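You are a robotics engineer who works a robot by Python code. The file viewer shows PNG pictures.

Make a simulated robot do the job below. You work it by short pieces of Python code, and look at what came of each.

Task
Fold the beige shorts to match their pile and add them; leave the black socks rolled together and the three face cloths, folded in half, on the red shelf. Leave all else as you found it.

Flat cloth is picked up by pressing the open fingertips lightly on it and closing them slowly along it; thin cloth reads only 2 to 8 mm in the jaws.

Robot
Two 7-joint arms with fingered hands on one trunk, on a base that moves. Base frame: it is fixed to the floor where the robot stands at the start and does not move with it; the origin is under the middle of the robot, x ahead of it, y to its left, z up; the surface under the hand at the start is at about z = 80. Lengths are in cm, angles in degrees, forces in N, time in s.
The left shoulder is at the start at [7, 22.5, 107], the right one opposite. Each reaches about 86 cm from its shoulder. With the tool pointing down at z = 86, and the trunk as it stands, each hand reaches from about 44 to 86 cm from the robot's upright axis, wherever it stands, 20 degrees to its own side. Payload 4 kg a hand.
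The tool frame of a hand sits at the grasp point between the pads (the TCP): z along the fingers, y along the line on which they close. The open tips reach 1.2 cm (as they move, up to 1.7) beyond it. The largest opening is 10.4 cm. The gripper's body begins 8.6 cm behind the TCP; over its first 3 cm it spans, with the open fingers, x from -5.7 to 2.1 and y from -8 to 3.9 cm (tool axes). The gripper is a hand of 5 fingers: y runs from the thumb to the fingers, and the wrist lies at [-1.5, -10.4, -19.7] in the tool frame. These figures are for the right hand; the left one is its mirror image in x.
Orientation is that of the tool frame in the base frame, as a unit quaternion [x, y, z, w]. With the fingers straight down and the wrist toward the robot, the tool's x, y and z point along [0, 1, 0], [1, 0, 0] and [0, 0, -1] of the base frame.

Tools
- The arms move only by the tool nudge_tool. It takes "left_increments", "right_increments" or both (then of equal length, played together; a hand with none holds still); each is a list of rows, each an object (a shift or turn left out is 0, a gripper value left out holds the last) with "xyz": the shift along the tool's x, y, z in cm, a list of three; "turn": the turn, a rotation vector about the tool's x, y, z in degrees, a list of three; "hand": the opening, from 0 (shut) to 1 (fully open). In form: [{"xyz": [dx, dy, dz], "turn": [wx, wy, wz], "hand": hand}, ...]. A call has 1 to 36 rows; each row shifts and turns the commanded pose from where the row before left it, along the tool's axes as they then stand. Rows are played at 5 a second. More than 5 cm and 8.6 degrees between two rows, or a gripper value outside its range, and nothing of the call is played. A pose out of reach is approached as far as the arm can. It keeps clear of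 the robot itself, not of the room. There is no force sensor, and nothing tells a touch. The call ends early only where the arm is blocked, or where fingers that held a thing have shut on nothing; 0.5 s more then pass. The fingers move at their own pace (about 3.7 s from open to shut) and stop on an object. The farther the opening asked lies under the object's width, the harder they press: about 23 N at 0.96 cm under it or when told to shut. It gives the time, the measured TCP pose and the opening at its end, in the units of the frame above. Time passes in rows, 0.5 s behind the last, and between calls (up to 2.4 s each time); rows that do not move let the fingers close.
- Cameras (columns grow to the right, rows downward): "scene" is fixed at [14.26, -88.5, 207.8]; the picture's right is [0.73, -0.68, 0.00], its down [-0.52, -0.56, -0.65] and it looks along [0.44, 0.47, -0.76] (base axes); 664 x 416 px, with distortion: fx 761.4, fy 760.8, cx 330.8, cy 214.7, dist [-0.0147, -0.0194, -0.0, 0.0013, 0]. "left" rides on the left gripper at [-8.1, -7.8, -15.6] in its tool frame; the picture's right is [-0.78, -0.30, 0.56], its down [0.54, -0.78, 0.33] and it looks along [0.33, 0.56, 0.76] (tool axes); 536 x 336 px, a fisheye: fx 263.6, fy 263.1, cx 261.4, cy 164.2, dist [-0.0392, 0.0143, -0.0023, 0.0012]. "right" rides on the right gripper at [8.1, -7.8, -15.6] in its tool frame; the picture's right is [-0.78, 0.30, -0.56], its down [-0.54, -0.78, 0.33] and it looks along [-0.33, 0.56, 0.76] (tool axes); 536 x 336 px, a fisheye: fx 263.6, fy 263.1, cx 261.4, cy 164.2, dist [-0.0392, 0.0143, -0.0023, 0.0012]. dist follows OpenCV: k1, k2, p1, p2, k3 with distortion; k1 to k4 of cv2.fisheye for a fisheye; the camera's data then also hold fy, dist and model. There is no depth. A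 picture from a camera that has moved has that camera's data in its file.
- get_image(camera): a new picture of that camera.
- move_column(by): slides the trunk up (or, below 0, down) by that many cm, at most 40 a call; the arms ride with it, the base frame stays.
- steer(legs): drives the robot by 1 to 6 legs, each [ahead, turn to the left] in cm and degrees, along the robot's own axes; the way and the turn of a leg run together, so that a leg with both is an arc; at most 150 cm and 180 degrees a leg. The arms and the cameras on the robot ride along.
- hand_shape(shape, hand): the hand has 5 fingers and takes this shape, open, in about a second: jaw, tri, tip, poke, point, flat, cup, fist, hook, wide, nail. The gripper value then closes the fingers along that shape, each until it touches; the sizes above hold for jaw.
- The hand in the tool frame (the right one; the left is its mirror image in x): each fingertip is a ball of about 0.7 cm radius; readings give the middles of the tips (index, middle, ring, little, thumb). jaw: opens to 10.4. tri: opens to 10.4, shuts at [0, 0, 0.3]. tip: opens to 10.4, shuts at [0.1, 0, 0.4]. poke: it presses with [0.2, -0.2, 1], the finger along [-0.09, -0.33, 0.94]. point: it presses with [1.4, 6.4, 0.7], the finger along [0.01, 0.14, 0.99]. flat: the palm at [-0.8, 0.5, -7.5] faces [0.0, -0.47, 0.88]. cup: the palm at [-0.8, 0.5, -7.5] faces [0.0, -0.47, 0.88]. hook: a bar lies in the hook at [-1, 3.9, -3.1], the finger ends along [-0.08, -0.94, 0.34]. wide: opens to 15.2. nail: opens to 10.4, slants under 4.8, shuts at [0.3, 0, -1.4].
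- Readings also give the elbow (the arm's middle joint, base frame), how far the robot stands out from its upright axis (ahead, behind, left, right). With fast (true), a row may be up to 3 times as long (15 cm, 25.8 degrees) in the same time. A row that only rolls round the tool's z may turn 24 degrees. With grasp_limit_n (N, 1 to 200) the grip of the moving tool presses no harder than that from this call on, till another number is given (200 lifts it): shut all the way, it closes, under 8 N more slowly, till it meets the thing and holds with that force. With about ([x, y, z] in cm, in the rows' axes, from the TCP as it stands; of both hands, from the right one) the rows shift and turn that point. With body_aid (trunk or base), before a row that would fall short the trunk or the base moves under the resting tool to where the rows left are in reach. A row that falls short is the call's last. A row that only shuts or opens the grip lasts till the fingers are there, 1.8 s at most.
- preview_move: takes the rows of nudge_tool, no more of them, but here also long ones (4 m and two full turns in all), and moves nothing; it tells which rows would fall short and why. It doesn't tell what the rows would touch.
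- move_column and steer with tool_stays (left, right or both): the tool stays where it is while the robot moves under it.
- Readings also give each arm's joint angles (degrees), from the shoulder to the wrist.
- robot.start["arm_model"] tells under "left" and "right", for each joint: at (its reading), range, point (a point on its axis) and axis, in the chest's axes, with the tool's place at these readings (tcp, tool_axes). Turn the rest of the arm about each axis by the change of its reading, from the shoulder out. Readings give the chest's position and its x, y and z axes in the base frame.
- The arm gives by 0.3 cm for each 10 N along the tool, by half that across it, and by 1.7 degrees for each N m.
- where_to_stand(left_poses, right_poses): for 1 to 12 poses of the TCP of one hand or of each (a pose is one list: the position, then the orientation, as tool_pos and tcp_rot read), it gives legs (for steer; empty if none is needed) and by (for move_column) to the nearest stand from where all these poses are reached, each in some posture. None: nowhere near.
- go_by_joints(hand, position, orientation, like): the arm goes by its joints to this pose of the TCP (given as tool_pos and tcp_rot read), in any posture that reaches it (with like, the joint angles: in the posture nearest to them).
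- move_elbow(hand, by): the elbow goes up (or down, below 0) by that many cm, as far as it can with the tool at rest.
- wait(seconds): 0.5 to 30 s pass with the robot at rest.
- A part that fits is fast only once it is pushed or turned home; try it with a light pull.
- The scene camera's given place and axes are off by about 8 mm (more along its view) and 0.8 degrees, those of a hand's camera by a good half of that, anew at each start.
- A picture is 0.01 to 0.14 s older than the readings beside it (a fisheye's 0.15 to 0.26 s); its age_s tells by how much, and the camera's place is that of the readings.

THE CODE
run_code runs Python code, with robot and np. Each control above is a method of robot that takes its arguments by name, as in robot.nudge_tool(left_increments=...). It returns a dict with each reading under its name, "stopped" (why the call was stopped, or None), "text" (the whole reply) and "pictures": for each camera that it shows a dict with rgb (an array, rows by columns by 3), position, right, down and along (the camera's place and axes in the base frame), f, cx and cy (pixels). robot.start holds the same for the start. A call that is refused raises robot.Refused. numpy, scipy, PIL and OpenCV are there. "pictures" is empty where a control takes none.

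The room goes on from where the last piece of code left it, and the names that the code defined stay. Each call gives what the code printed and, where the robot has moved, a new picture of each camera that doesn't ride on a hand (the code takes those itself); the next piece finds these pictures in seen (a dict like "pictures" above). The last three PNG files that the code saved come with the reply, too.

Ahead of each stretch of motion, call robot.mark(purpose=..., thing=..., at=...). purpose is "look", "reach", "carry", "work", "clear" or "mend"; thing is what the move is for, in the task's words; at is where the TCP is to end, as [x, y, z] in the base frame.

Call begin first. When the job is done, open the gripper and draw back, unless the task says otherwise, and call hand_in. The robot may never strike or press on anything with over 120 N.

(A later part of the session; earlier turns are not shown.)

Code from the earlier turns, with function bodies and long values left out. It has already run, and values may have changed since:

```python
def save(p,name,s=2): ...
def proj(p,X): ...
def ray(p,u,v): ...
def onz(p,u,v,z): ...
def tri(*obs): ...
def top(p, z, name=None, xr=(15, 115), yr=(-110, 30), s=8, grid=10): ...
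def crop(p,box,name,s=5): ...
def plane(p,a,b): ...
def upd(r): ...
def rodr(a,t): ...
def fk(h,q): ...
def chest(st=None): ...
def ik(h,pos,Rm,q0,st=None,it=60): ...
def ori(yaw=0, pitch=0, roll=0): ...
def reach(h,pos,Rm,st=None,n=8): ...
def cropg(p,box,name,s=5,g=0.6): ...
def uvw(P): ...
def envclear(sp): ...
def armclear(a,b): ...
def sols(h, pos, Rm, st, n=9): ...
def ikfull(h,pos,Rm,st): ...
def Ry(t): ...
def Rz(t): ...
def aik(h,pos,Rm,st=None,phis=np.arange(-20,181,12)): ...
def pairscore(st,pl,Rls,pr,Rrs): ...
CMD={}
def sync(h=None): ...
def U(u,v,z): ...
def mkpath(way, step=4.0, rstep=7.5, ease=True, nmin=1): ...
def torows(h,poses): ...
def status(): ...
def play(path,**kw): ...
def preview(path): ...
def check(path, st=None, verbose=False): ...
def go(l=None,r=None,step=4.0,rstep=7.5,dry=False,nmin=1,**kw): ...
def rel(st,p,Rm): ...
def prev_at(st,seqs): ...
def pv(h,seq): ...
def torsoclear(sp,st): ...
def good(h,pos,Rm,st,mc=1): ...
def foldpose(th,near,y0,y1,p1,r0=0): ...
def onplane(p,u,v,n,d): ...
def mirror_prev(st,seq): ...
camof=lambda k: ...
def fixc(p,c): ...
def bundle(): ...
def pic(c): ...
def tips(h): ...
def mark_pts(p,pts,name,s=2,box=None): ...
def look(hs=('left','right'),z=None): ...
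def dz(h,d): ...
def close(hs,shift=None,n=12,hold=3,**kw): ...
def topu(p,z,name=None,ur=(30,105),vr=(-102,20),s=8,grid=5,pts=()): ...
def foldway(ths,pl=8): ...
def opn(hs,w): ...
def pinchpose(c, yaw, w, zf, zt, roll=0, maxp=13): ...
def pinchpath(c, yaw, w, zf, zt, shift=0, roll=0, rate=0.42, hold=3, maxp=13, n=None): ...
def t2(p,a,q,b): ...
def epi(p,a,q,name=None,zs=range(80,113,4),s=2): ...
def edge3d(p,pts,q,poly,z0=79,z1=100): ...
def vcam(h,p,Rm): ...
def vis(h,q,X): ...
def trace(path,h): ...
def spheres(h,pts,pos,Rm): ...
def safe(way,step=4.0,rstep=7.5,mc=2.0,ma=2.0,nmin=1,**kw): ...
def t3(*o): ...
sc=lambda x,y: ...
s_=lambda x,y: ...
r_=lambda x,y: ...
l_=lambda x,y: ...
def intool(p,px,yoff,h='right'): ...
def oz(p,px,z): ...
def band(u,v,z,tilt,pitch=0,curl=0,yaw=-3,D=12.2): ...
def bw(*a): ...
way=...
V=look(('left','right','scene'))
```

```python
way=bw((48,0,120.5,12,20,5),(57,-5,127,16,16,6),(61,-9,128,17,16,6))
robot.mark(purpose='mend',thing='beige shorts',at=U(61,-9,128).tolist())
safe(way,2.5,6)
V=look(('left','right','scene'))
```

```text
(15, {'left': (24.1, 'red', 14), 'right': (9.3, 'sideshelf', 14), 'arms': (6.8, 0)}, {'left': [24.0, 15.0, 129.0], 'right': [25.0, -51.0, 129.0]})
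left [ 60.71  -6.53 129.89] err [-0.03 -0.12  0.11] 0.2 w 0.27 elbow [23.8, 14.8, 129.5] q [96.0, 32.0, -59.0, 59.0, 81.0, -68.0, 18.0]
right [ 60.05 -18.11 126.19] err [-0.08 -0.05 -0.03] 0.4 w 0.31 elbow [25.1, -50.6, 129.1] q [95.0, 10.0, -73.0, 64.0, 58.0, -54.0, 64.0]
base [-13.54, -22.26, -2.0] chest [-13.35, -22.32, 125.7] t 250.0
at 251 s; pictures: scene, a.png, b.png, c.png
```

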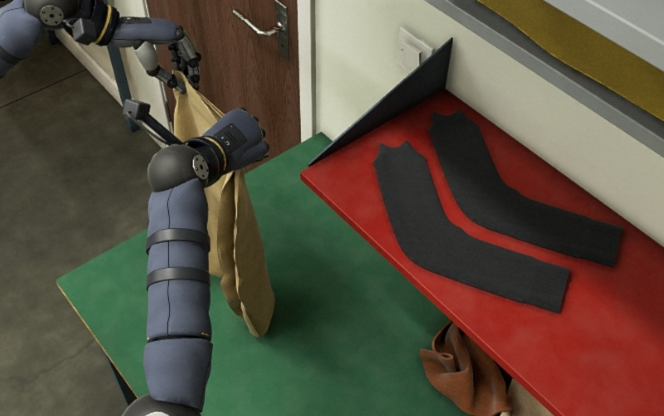

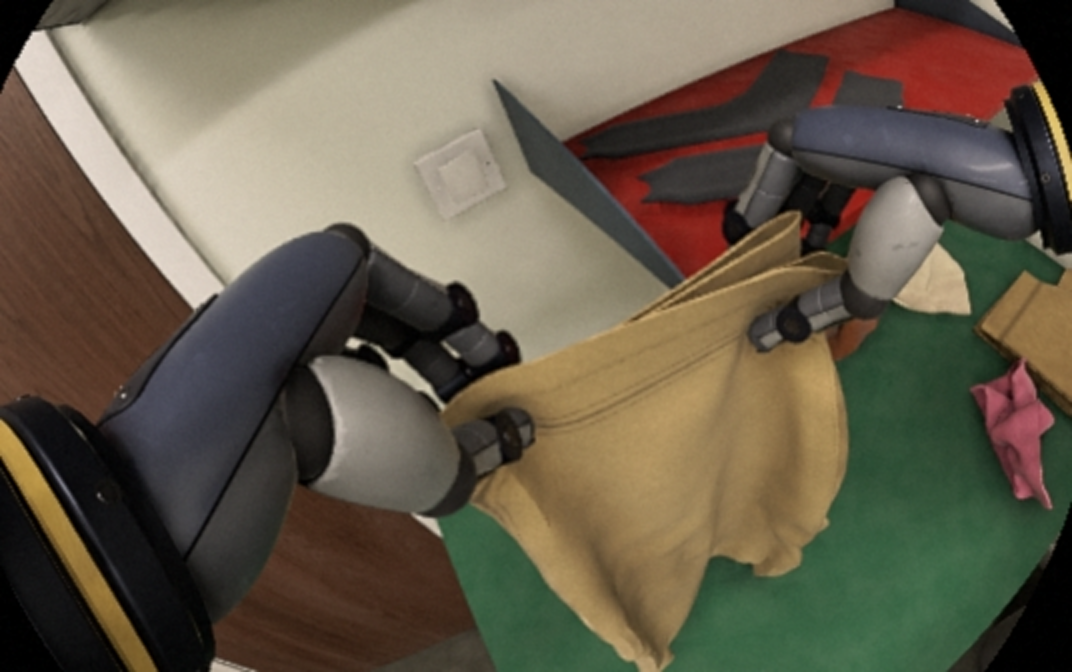

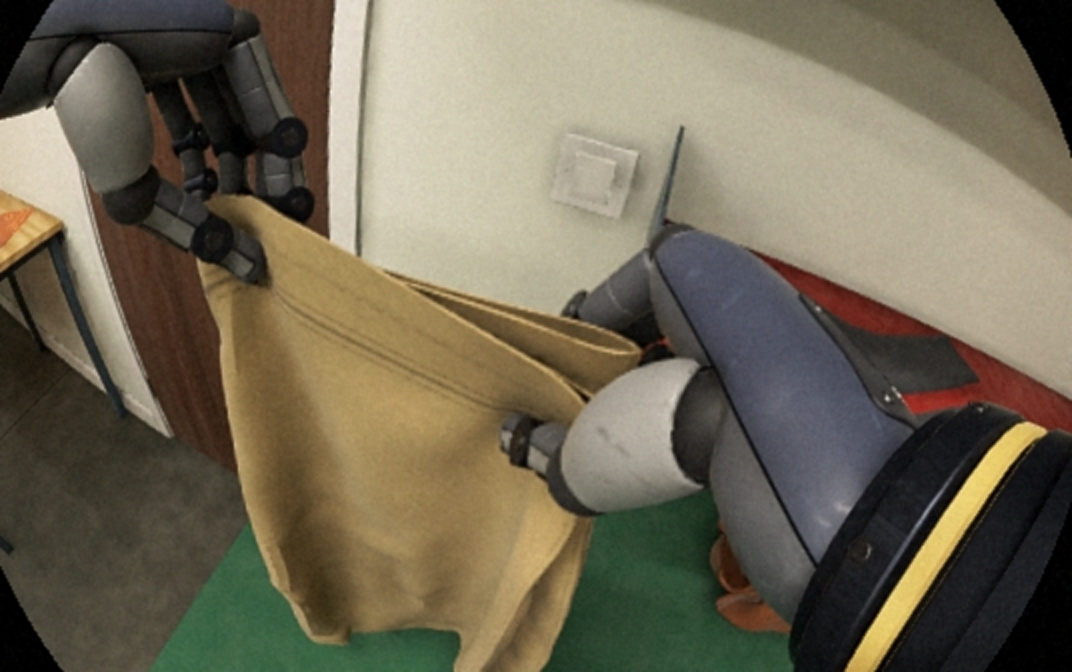

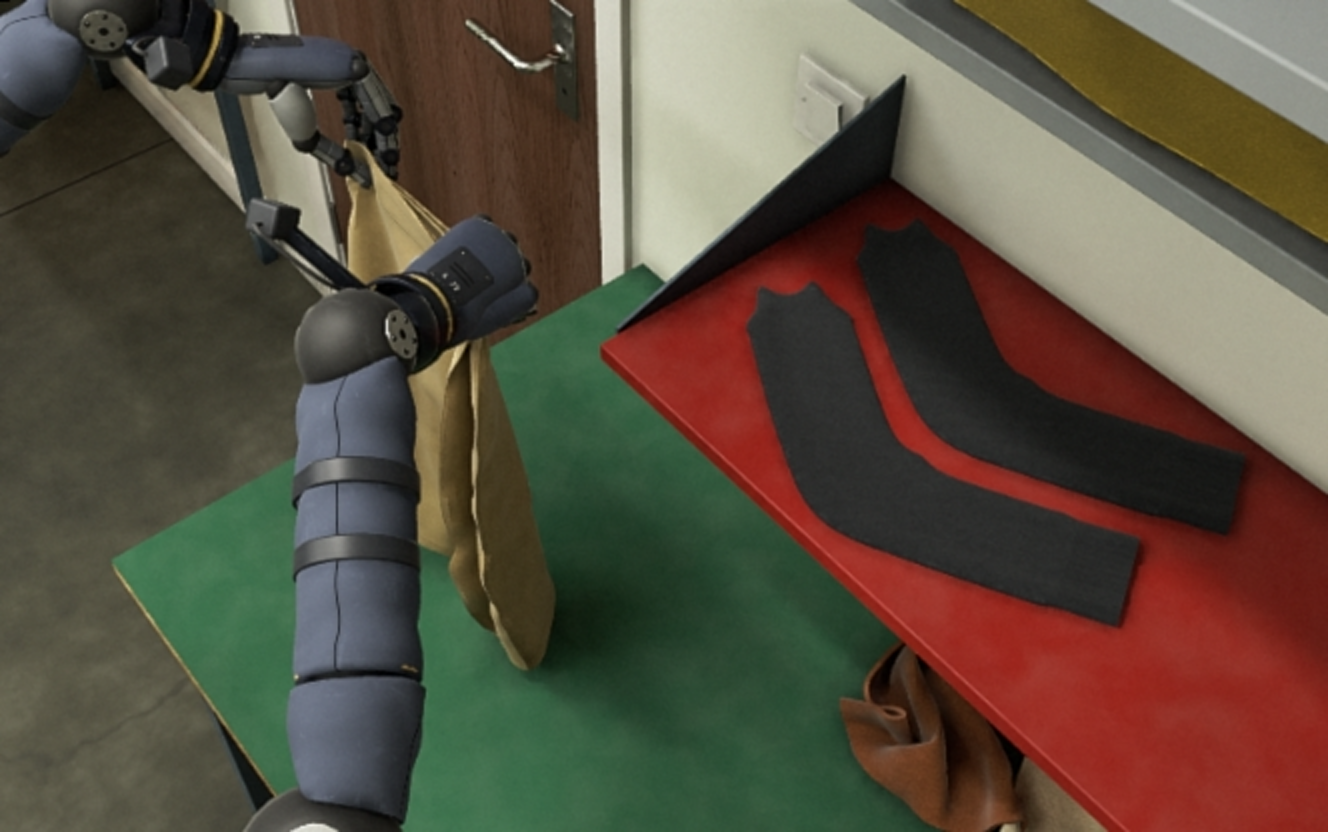

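```python
way=bw((60,-7,124.3,17,16,6),(56,-1.5,123,16,17,6),(51,1.5,120.5,14,19,6),(46,2,117.5,11,22,5))
robot.mark(purpose='work',thing='beige shorts',at=U(46,2,117.5).tolist())
safe(way,2.0,6)
V=look(('left','right','scene'))
cropg(V['scene'],(90,190,290,380),'c.png',5,0.8)
```

```text
(14, {'left': (23.3, 'red', 1), 'right': (9.4, 'sideshelf', 0), 'arms': (7.3, 13)}, {'left': [6.0, 31.0, 123.0], 'right': [26.0, -46.0, 125.0]})
left [ 46.26   5.42 118.72] err [-0.09 -0.11  0.06] 0.2 w 0.27 elbow [5.8, 30.8, 122.7] q [66.0, 74.0, -51.0, 104.0, 94.0, -45.0, 18.0]
right [ 45.62  -6.5  116.45] err [-0.11 -0.07  0.11] 0.2 w 0.31 elbow [25.7, -46.0, 125.2] q [88.0, 3.0, -84.0, 93.0, 28.0, -74.0, 99.0]
base [-13.54, -22.26, -2.0] chest [-13.34, -22.31, 125.8] t 255.6
at 256 s; pictures: scene, a.png, b.png, c.png
```

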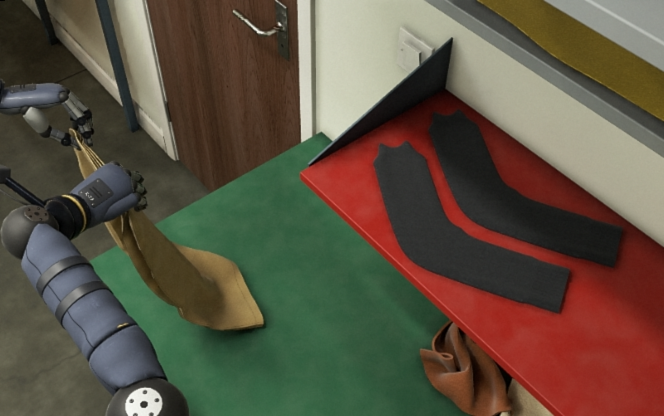

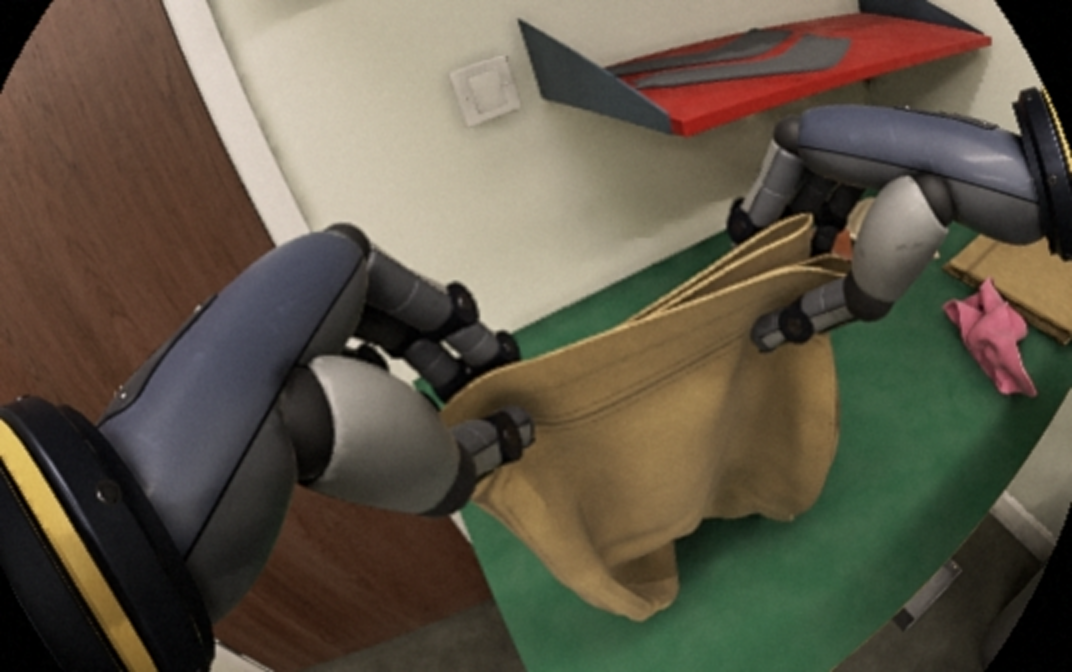

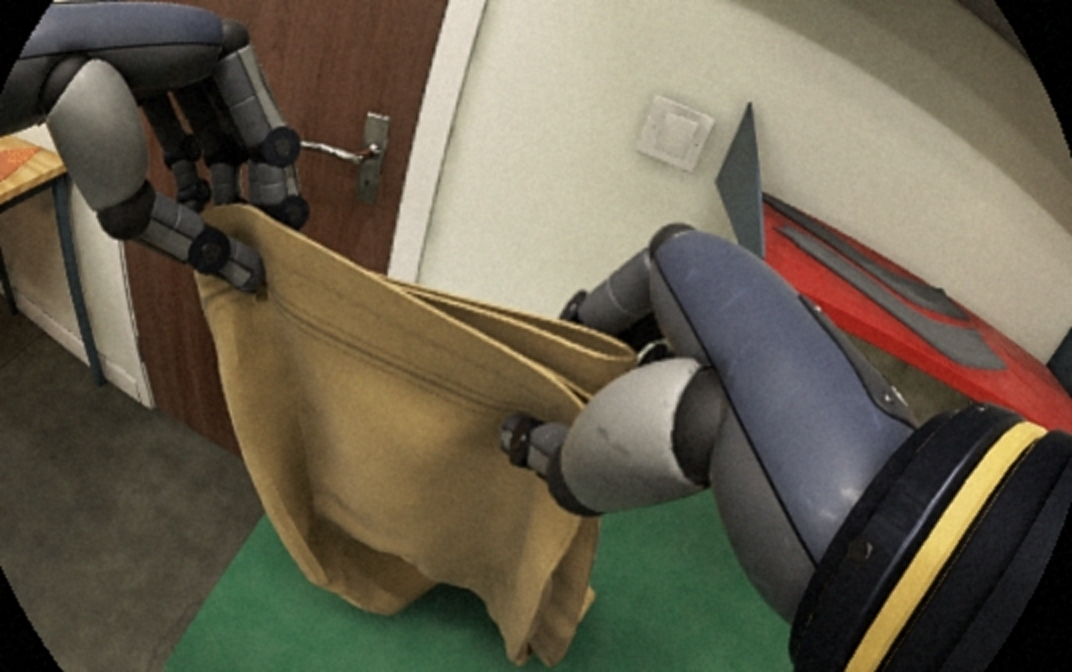

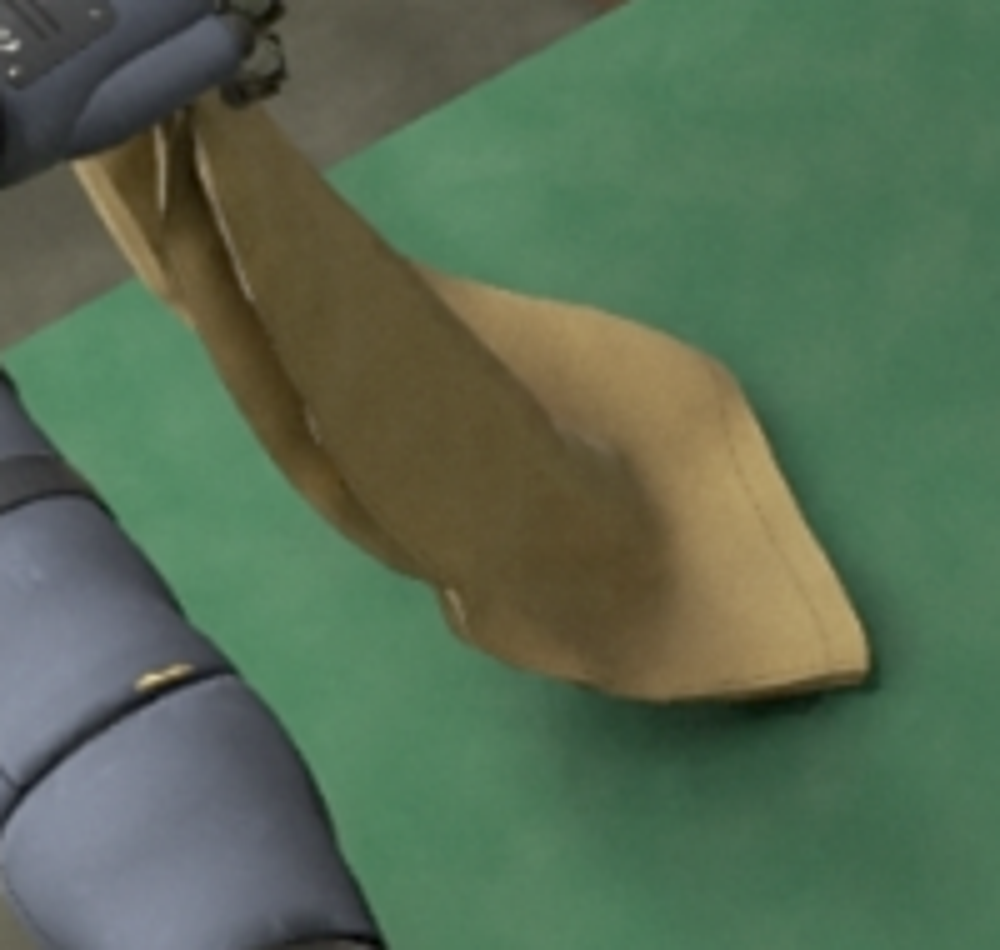

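```python
way=bw((43,-3,118.5,6,22,5),(39,-8,117,3,22,4))
safe(way,2.0,6)
V=look(('left','right','scene'))
cropg(V['scene'],(70,200,280,390),'c.png',5,0.8)
```

```text
(8, {'left': (34.3, 'red', 5), 'right': (6.9, 'sideshelf', 7), 'arms': (7.0, 7)}, {'left': [3.0, 32.0, 123.0], 'right': [25.0, -54.0, 127.0]})
left [ 38.76  -4.06 117.4 ] err [-0.08 -0.08  0.08] 0.3 w 0.27 elbow [3.3, 31.6, 122.9] q [62.0, 79.0, -55.0, 126.0, 73.0, -35.0, 53.0]
right [ 38.15 -16.14 116.75] err [-0.05  0.01  0.07] 0.3 w 0.27 elbow [24.5, -53.8, 127.3] q [93.0, 16.0, -84.0, 118.0, 35.0, -88.0, 100.0]
base [-13.54, -22.26, -2.0] chest [-13.35, -22.29, 125.5] t 258.3
at 259 s; pictures: scene, a.png, b.png, c.png
```

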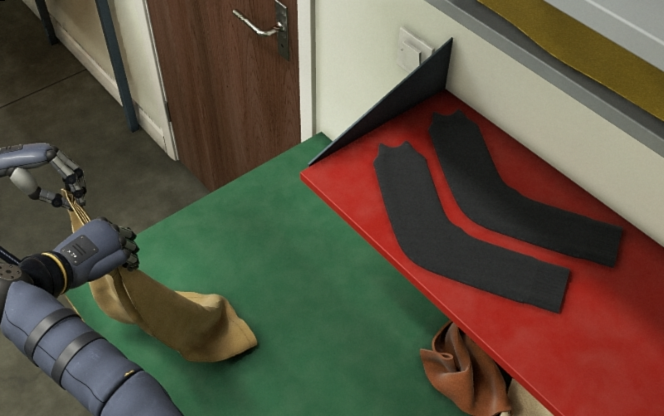

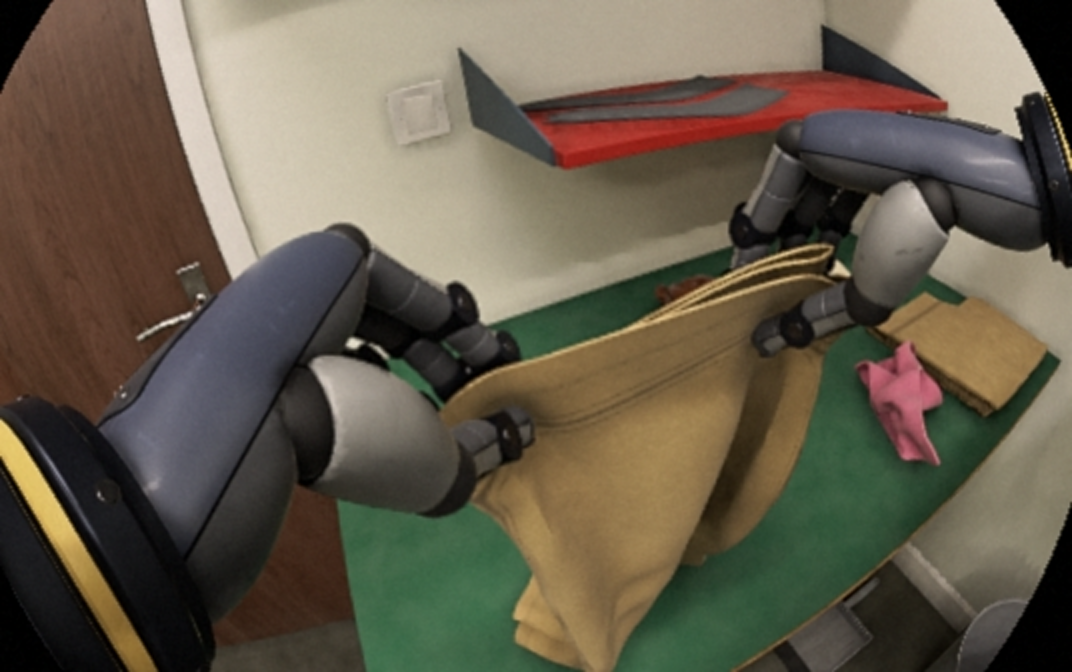

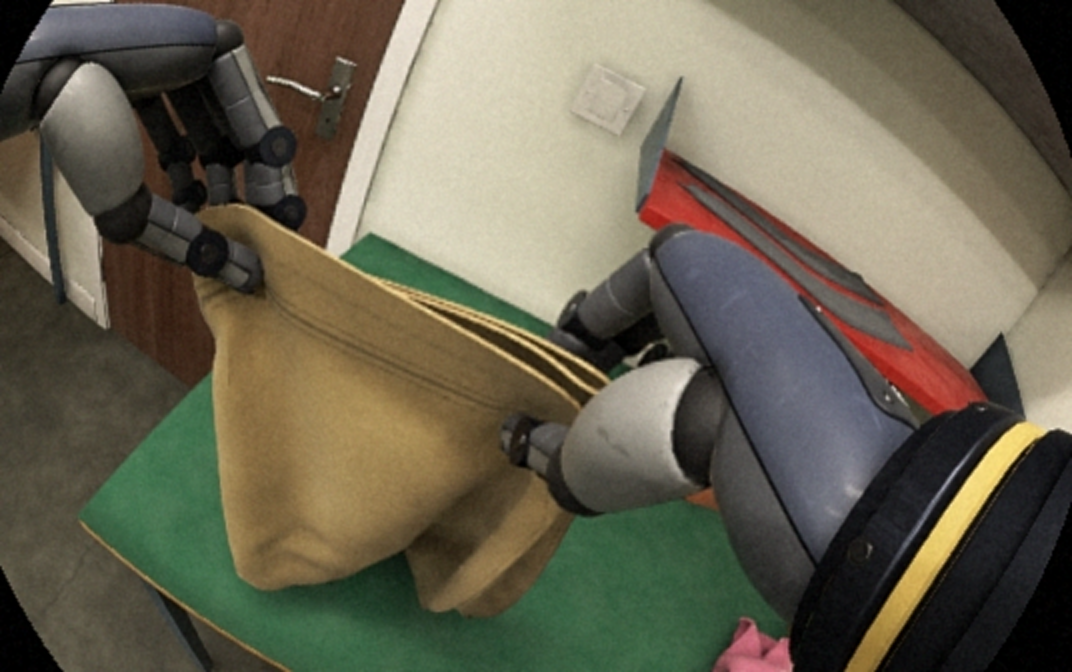

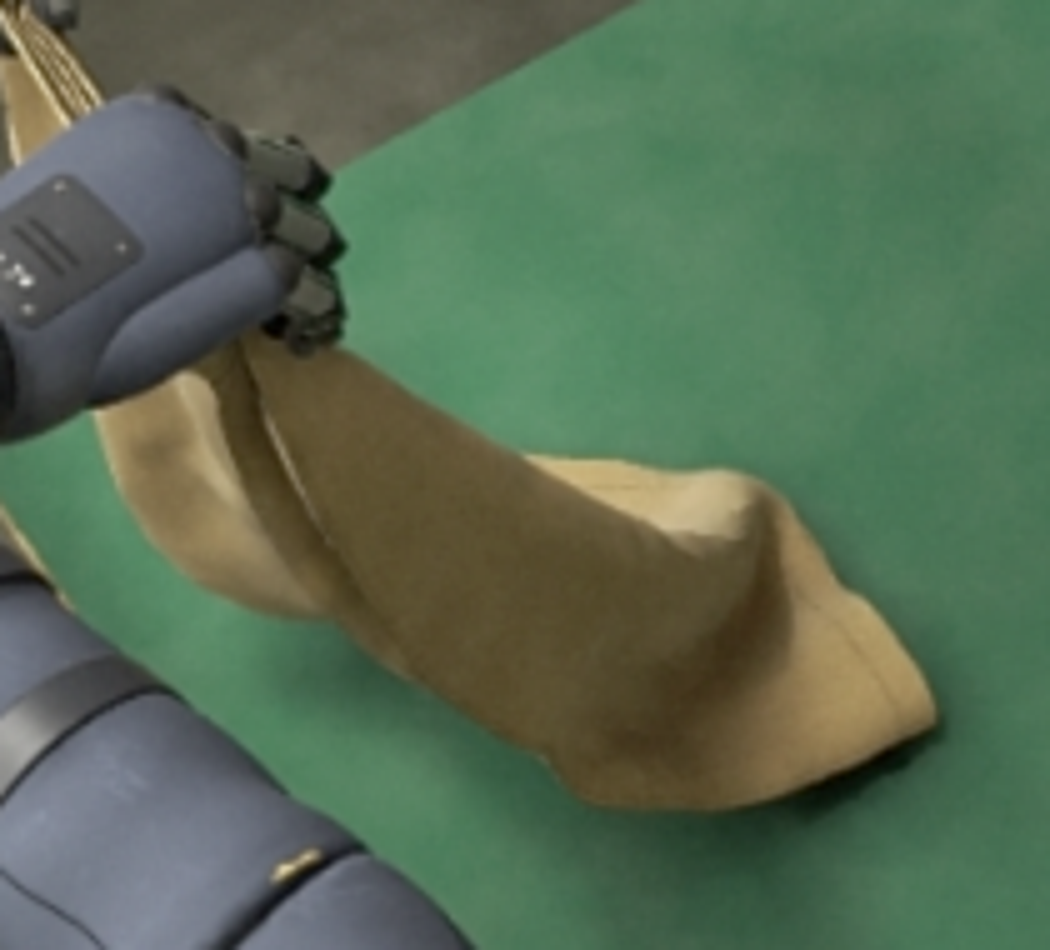

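```python
topu(V['scene'],81,'a.png',(20,70),(-32,20),16)
way=bw((36.5,-5,114,8,24,4),(33,-3.5,111.5,8,24,3))
safe(way,2.0,6)
V=look(('left','right'))
V['scene']=pic('scene'); topu(V['scene'],81,'c.png',(20,70),(-32,20),16)
```

```text
(7, {'left': (34.2, 'table', 6), 'right': (7.2, 'sideshelf', 0), 'arms': (6.7, 6)}, {'left': [-5.0, 33.0, 128.0], 'right': [25.0, -48.0, 123.0]})
left [ 33.     0.75 112.4 ] err [-0.08 -0.03  0.05] 0.2 w 0.27 elbow [-5.5, 32.8, 127.7] q [55.0, 97.0, -61.0, 135.0, 65.0, -18.0, 53.0]
right [ 32.33 -11.24 110.75] err [-0.12  0.04  0.1 ] 0.3 w 0.31 elbow [25.4, -48.2, 122.5] q [85.0, 6.0, -92.0, 122.0, 20.0, -97.0, 114.0]
base [-13.54, -22.26, -2.0] chest [-13.36, -22.31, 125.51] t 260.9
at 261 s; pictures: scene, a.png, b.png, c.png
```

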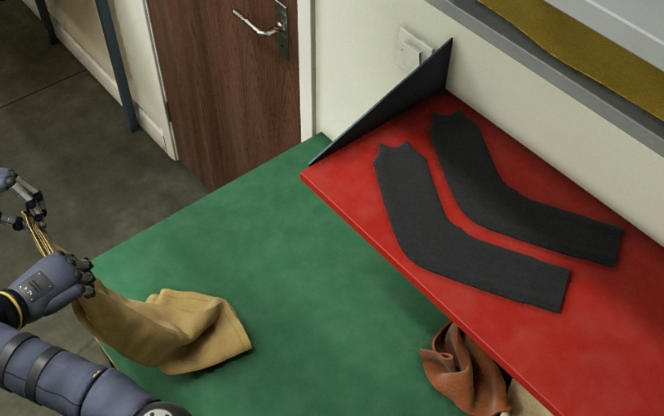

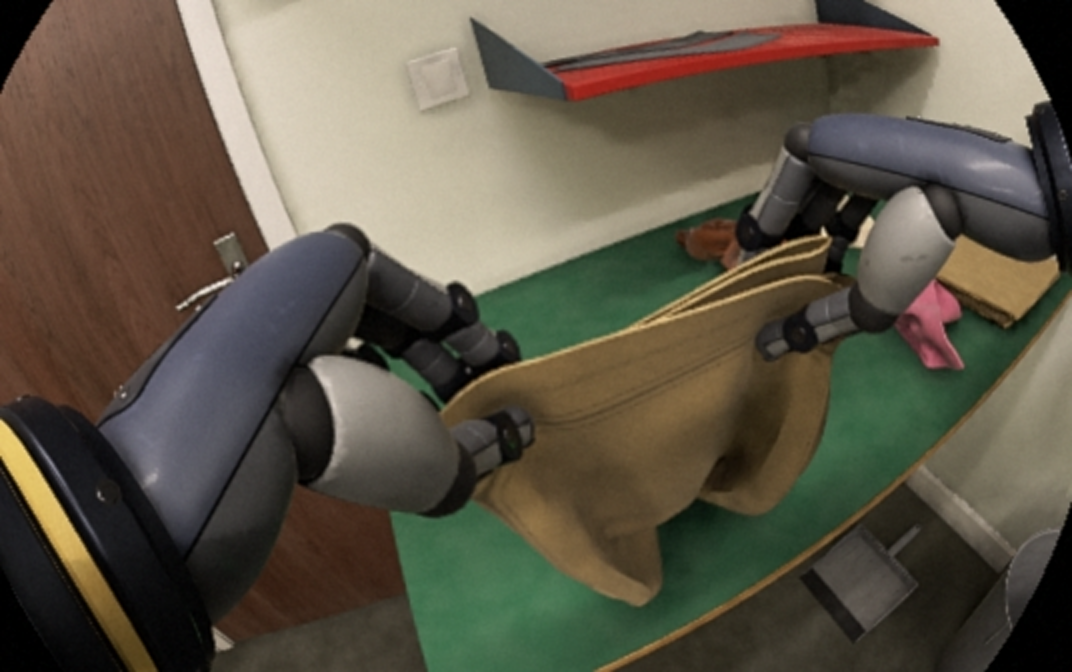

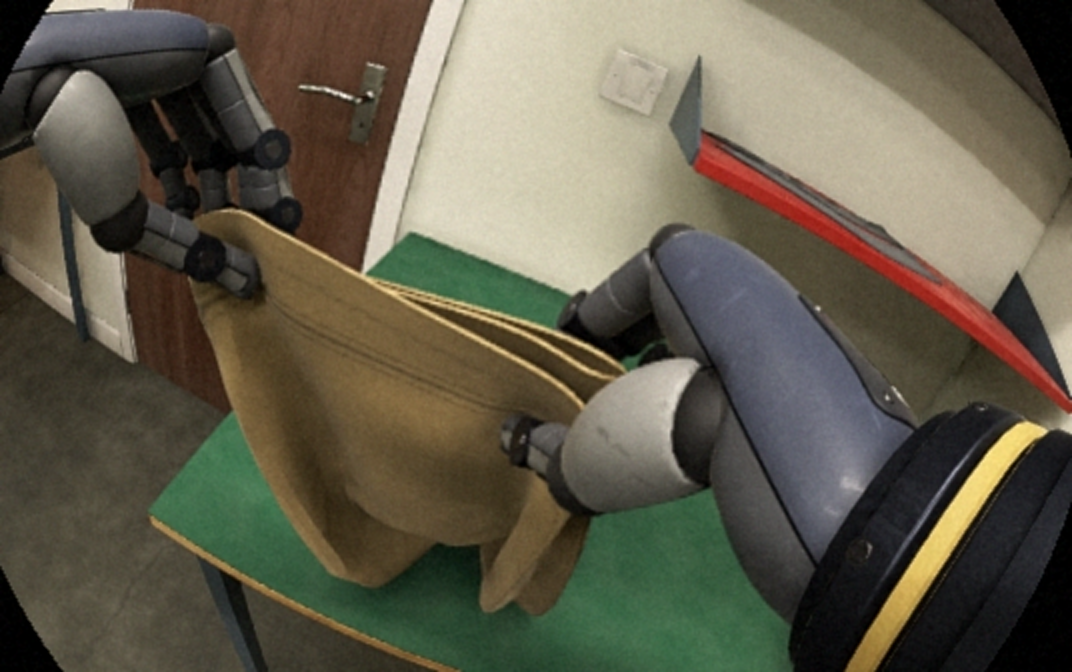

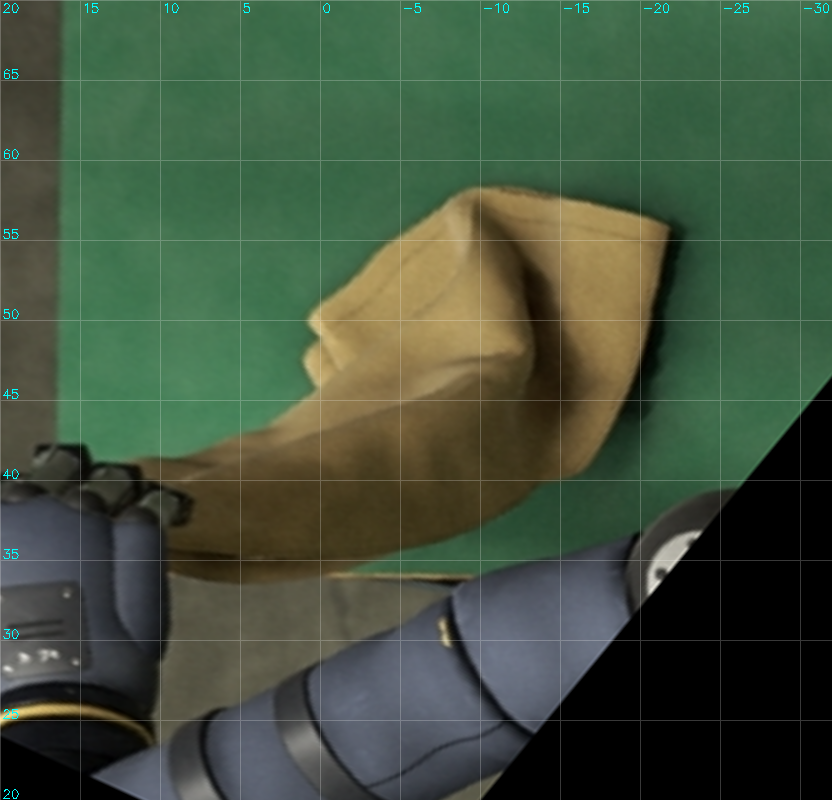

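```python
robot.mark(purpose='mend',thing='beige shorts',at=U(55,-2,128).tolist())
way=bw((44,-3,122,12,20,6),(55,-2,128,13,14,10))
safe(way,2.5,6)
V=look(('left','right','scene'))
p=mkpath(bw((57,-2,122,12,14,8),(61,-2,117,9,16,5),(64,-2,111,7,18,3))); print(check(p))
```

```text
(13, {'left': (30.9, 'red', 12), 'right': (9.1, 'sideshelf', 5), 'arms': (6.8, 0)}, {'left': [20.0, 21.0, 127.0], 'right': [25.0, -47.0, 130.0]})
left [ 55.03   0.95 129.46] err [-0.1  -0.06  0.09] 0.2 w 0.27 elbow [20.0, 20.8, 127.1] q [91.0, 45.0, -52.0, 69.0, 88.0, -75.0, 14.0]
right [ 54.39 -10.86 126.76] err [-0.11 -0.    0.13] 0.3 w 0.27 elbow [25.3, -46.7, 130.1] q [97.0, 4.0, -72.0, 68.0, 56.0, -62.0, 67.0]
base [-13.54, -22.26, -2.0] chest [-13.35, -22.32, 125.51] t 264.4
(7, {'left': (24.1, 'red', 6), 'right': (6.1, 'red', 6), 'arms': (6.7, 6)}, {'left': [21.0, 18.0, 118.0], 'right': [25.0, -41.0, 123.0]})
at 266 s; pictures: scene, a.png, b.png, c.png
```

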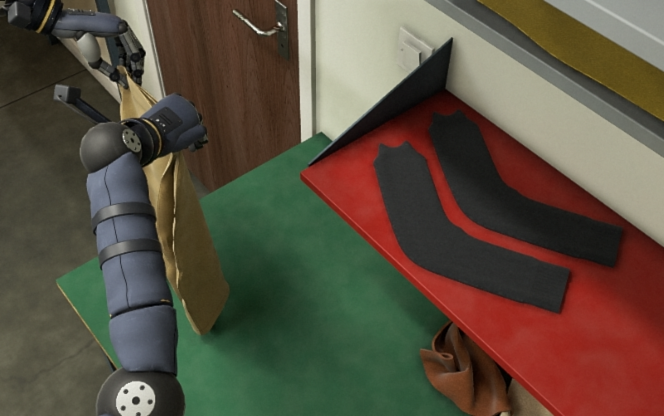

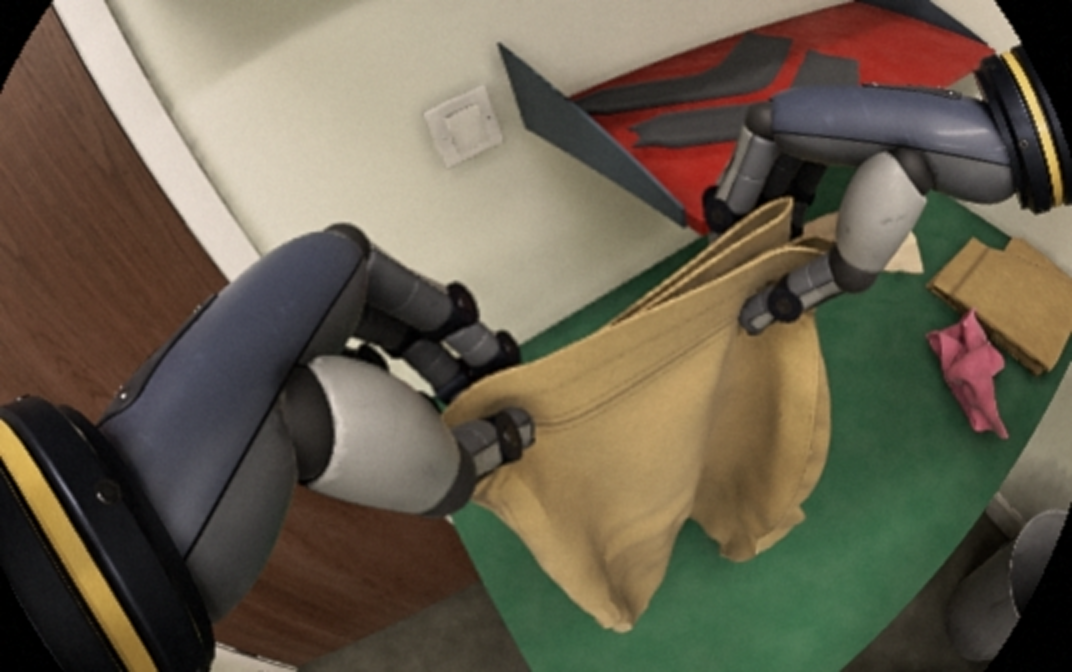

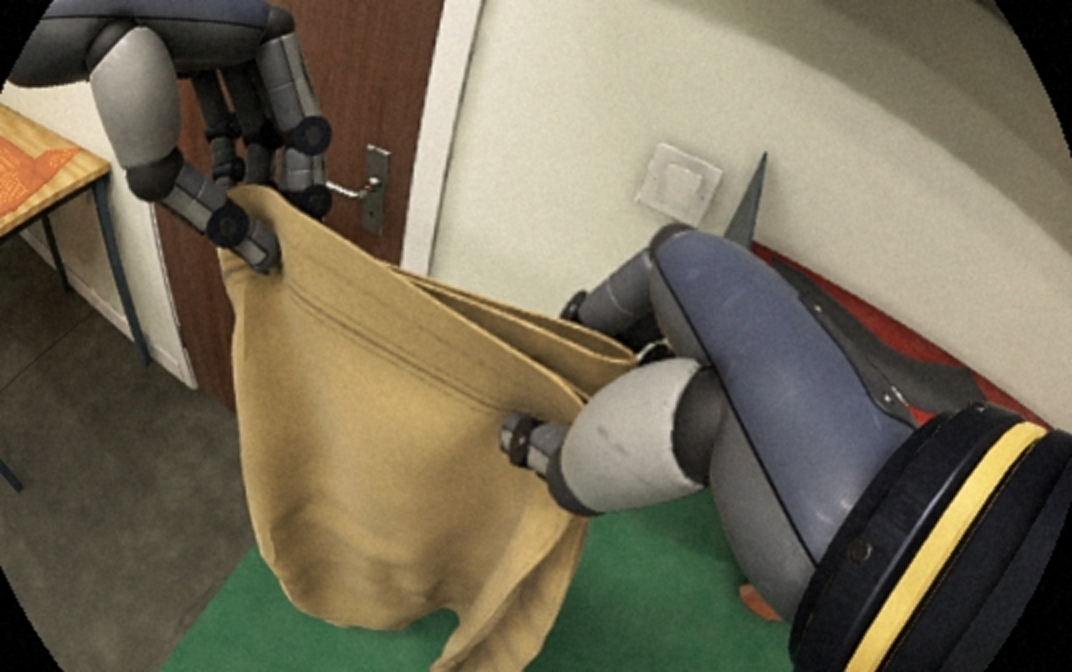

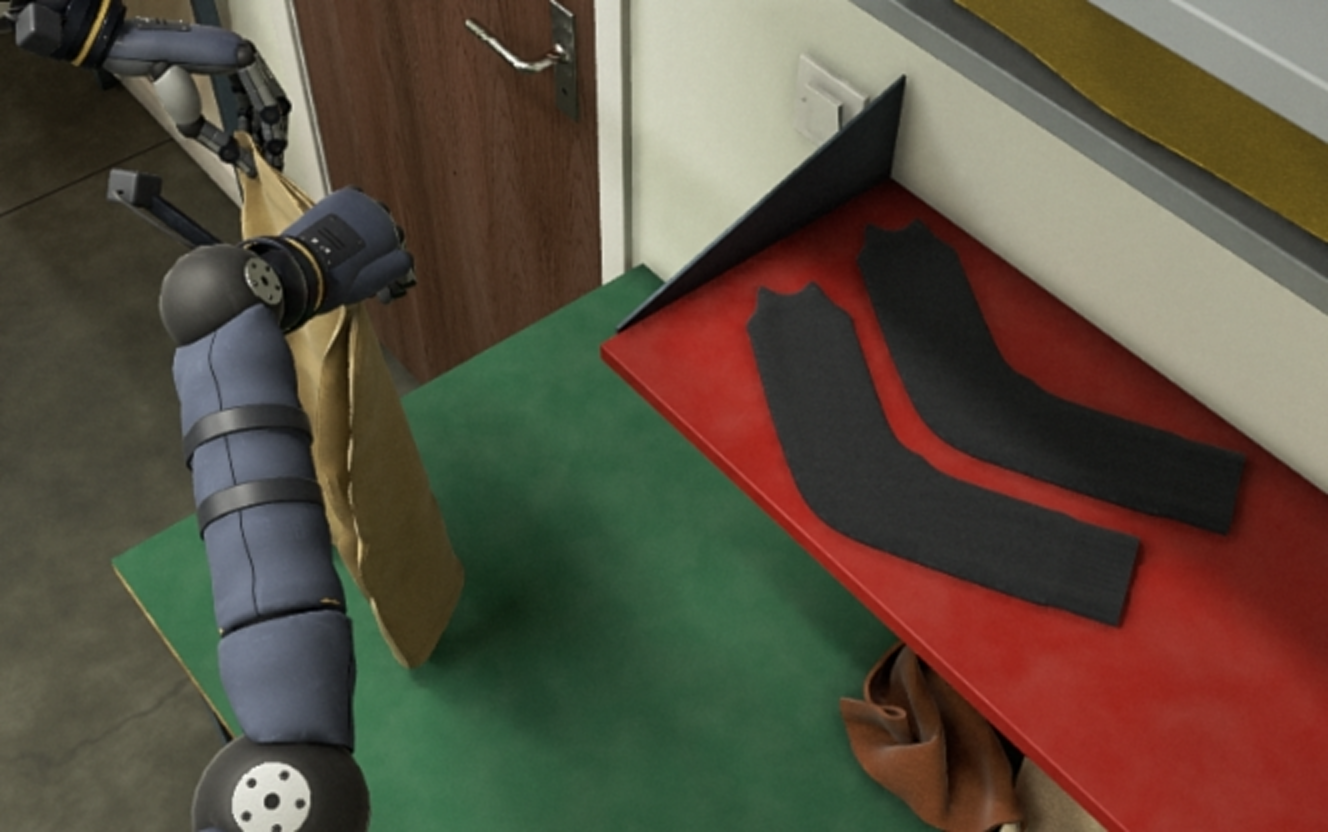

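```python
way=bw((59,-1.5,126.5,14,16,8),(61.5,1,122,13,18,6),(65,1.5,117,10,22,5),(68,1.5,111,7,24,3))
robot.mark(purpose='mend',thing='beige shorts',at=U(68,1.5,111).tolist())
safe(way,2.0,6)
V=look(('left','right','scene')); topu(V['scene'],81,'c.png',(30,80),(-32,20),16)
```

```text
(13, {'left': (27.1, 'red', 11), 'right': (7.6, 'red', 12), 'arms': (6.7, 12), 'right_unreach': (0.8, 12)}, {'left': [23.0, 15.0, 119.0], 'right': [23.0, -32.0, 124.0]})
NOT PLAYED right hand would fall short: row 12, 13 (row 12: the arm would meet the robot's body; short by 1.5 cm and 1.0 degrees; no clear posture reaches the last pose from here; it does with the base 10.0 cm ahead and 0.0 to the left; with body_aid the robot looks for a place from which the rows are in reach)
left fingertips at the last pose, as now bent (base frame): [[69.2, 2.7, 112.3], [69.6, 4.3, 111.4
at 267 s; pictures: scene, a.png, b.png, c.png
```

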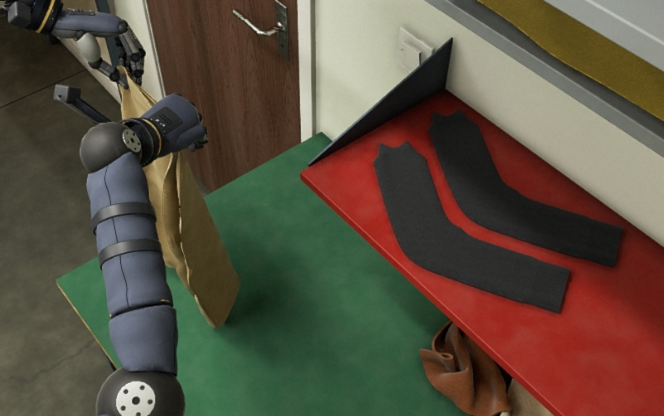

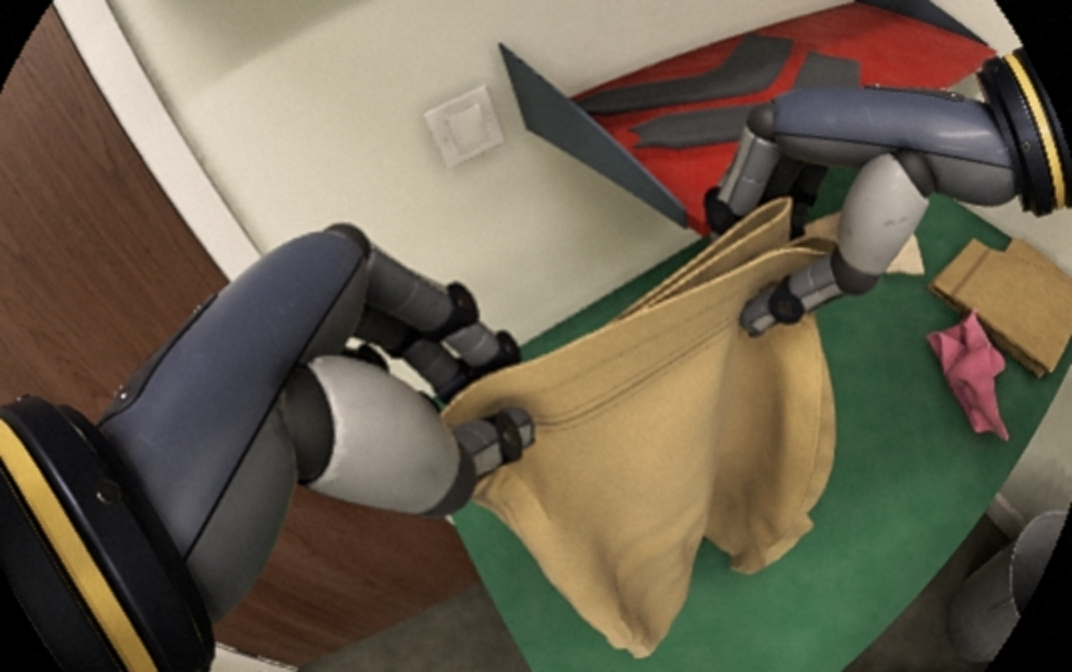

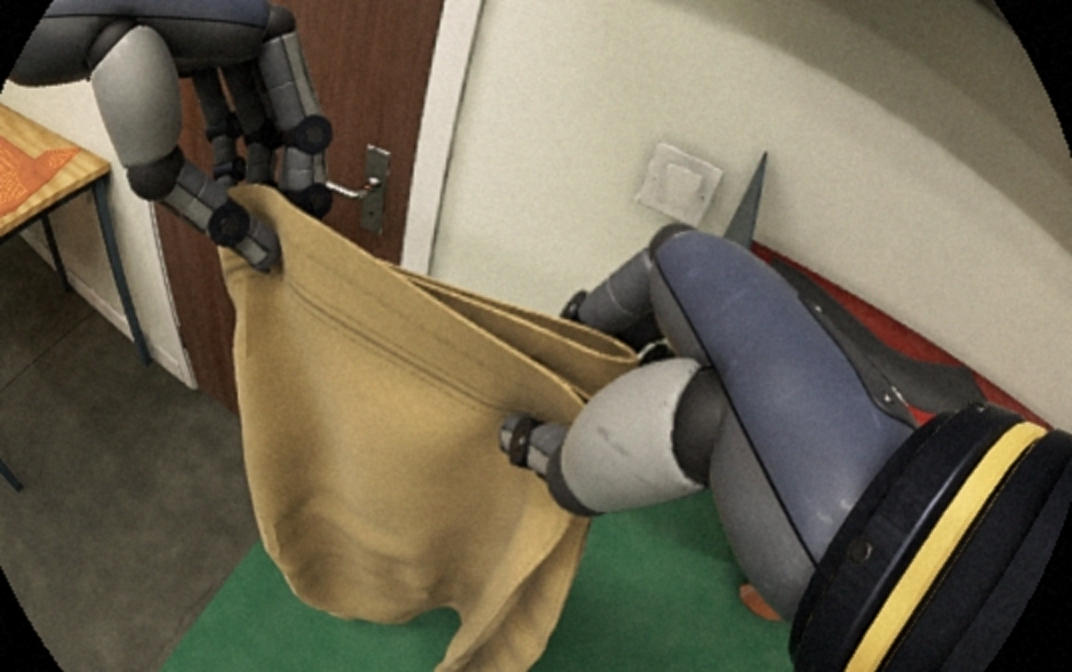

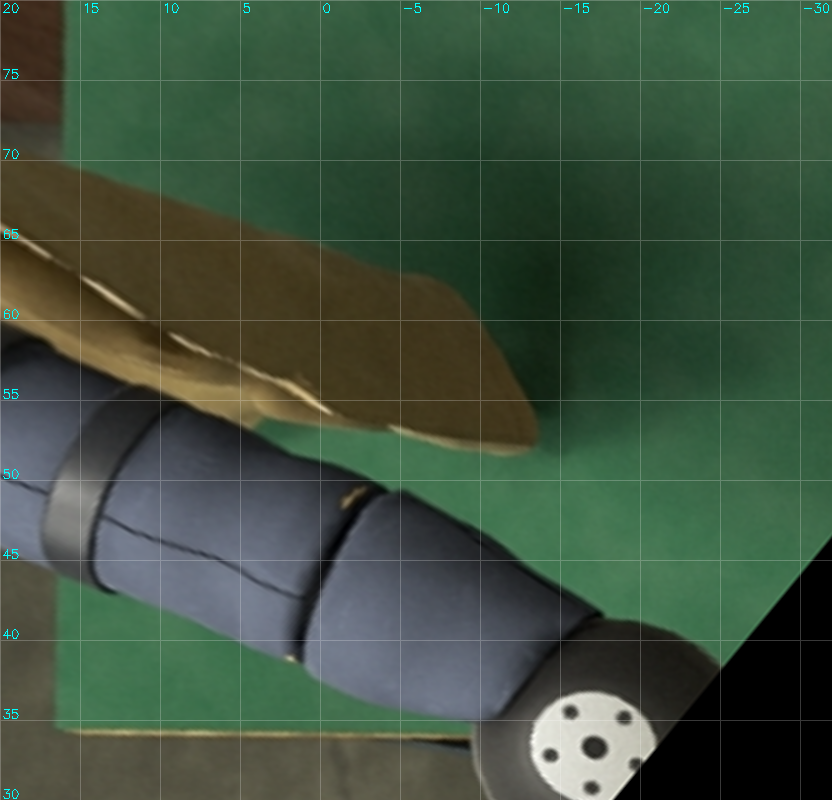

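```python
way=bw((58.5,-1.5,126.5,14,16,8),(61,0.5,122,13,18,6),(63.5,0.5,117,10,22,5),(65,0.5,111,7,24,3))
robot.mark(purpose='mend',thing='beige shorts',at=U(65,0.5,111).tolist())
safe(way,1.6,6)
V=look(('left','right','scene')); topu(V['scene'],81,'c.png',(30,80),(-32,20),16)
```

```text
(15, {'left': (26.4, 'red', 13), 'right': (7.9, 'red', 13), 'arms': (6.7, 14)}, {'left': [21.0, 18.0, 117.0], 'right': [25.0, -38.0, 123.0]})
left [ 65.17   2.95 111.88] err [-0.08 -0.14  0.14] 0.3 w 0.27 elbow [20.5, 18.4, 116.9] q [68.0, 39.0, -45.0, 54.0, 94.0, -45.0, -10.0]
right [ 64.46  -9.02 110.38] err [-0.16 -0.01  0.12] 0.2 w 0.31 elbow [24.9, -38.2, 124.0] q [87.0, -11.0, -92.0, 39.0, 38.0, -39.0, 80.0]
base [-13.54, -22.26, -2.0] chest [-13.37, -22.33, 125.51] t 271.2
at 272 s; pictures: scene, a.png, b.png, c.png
```

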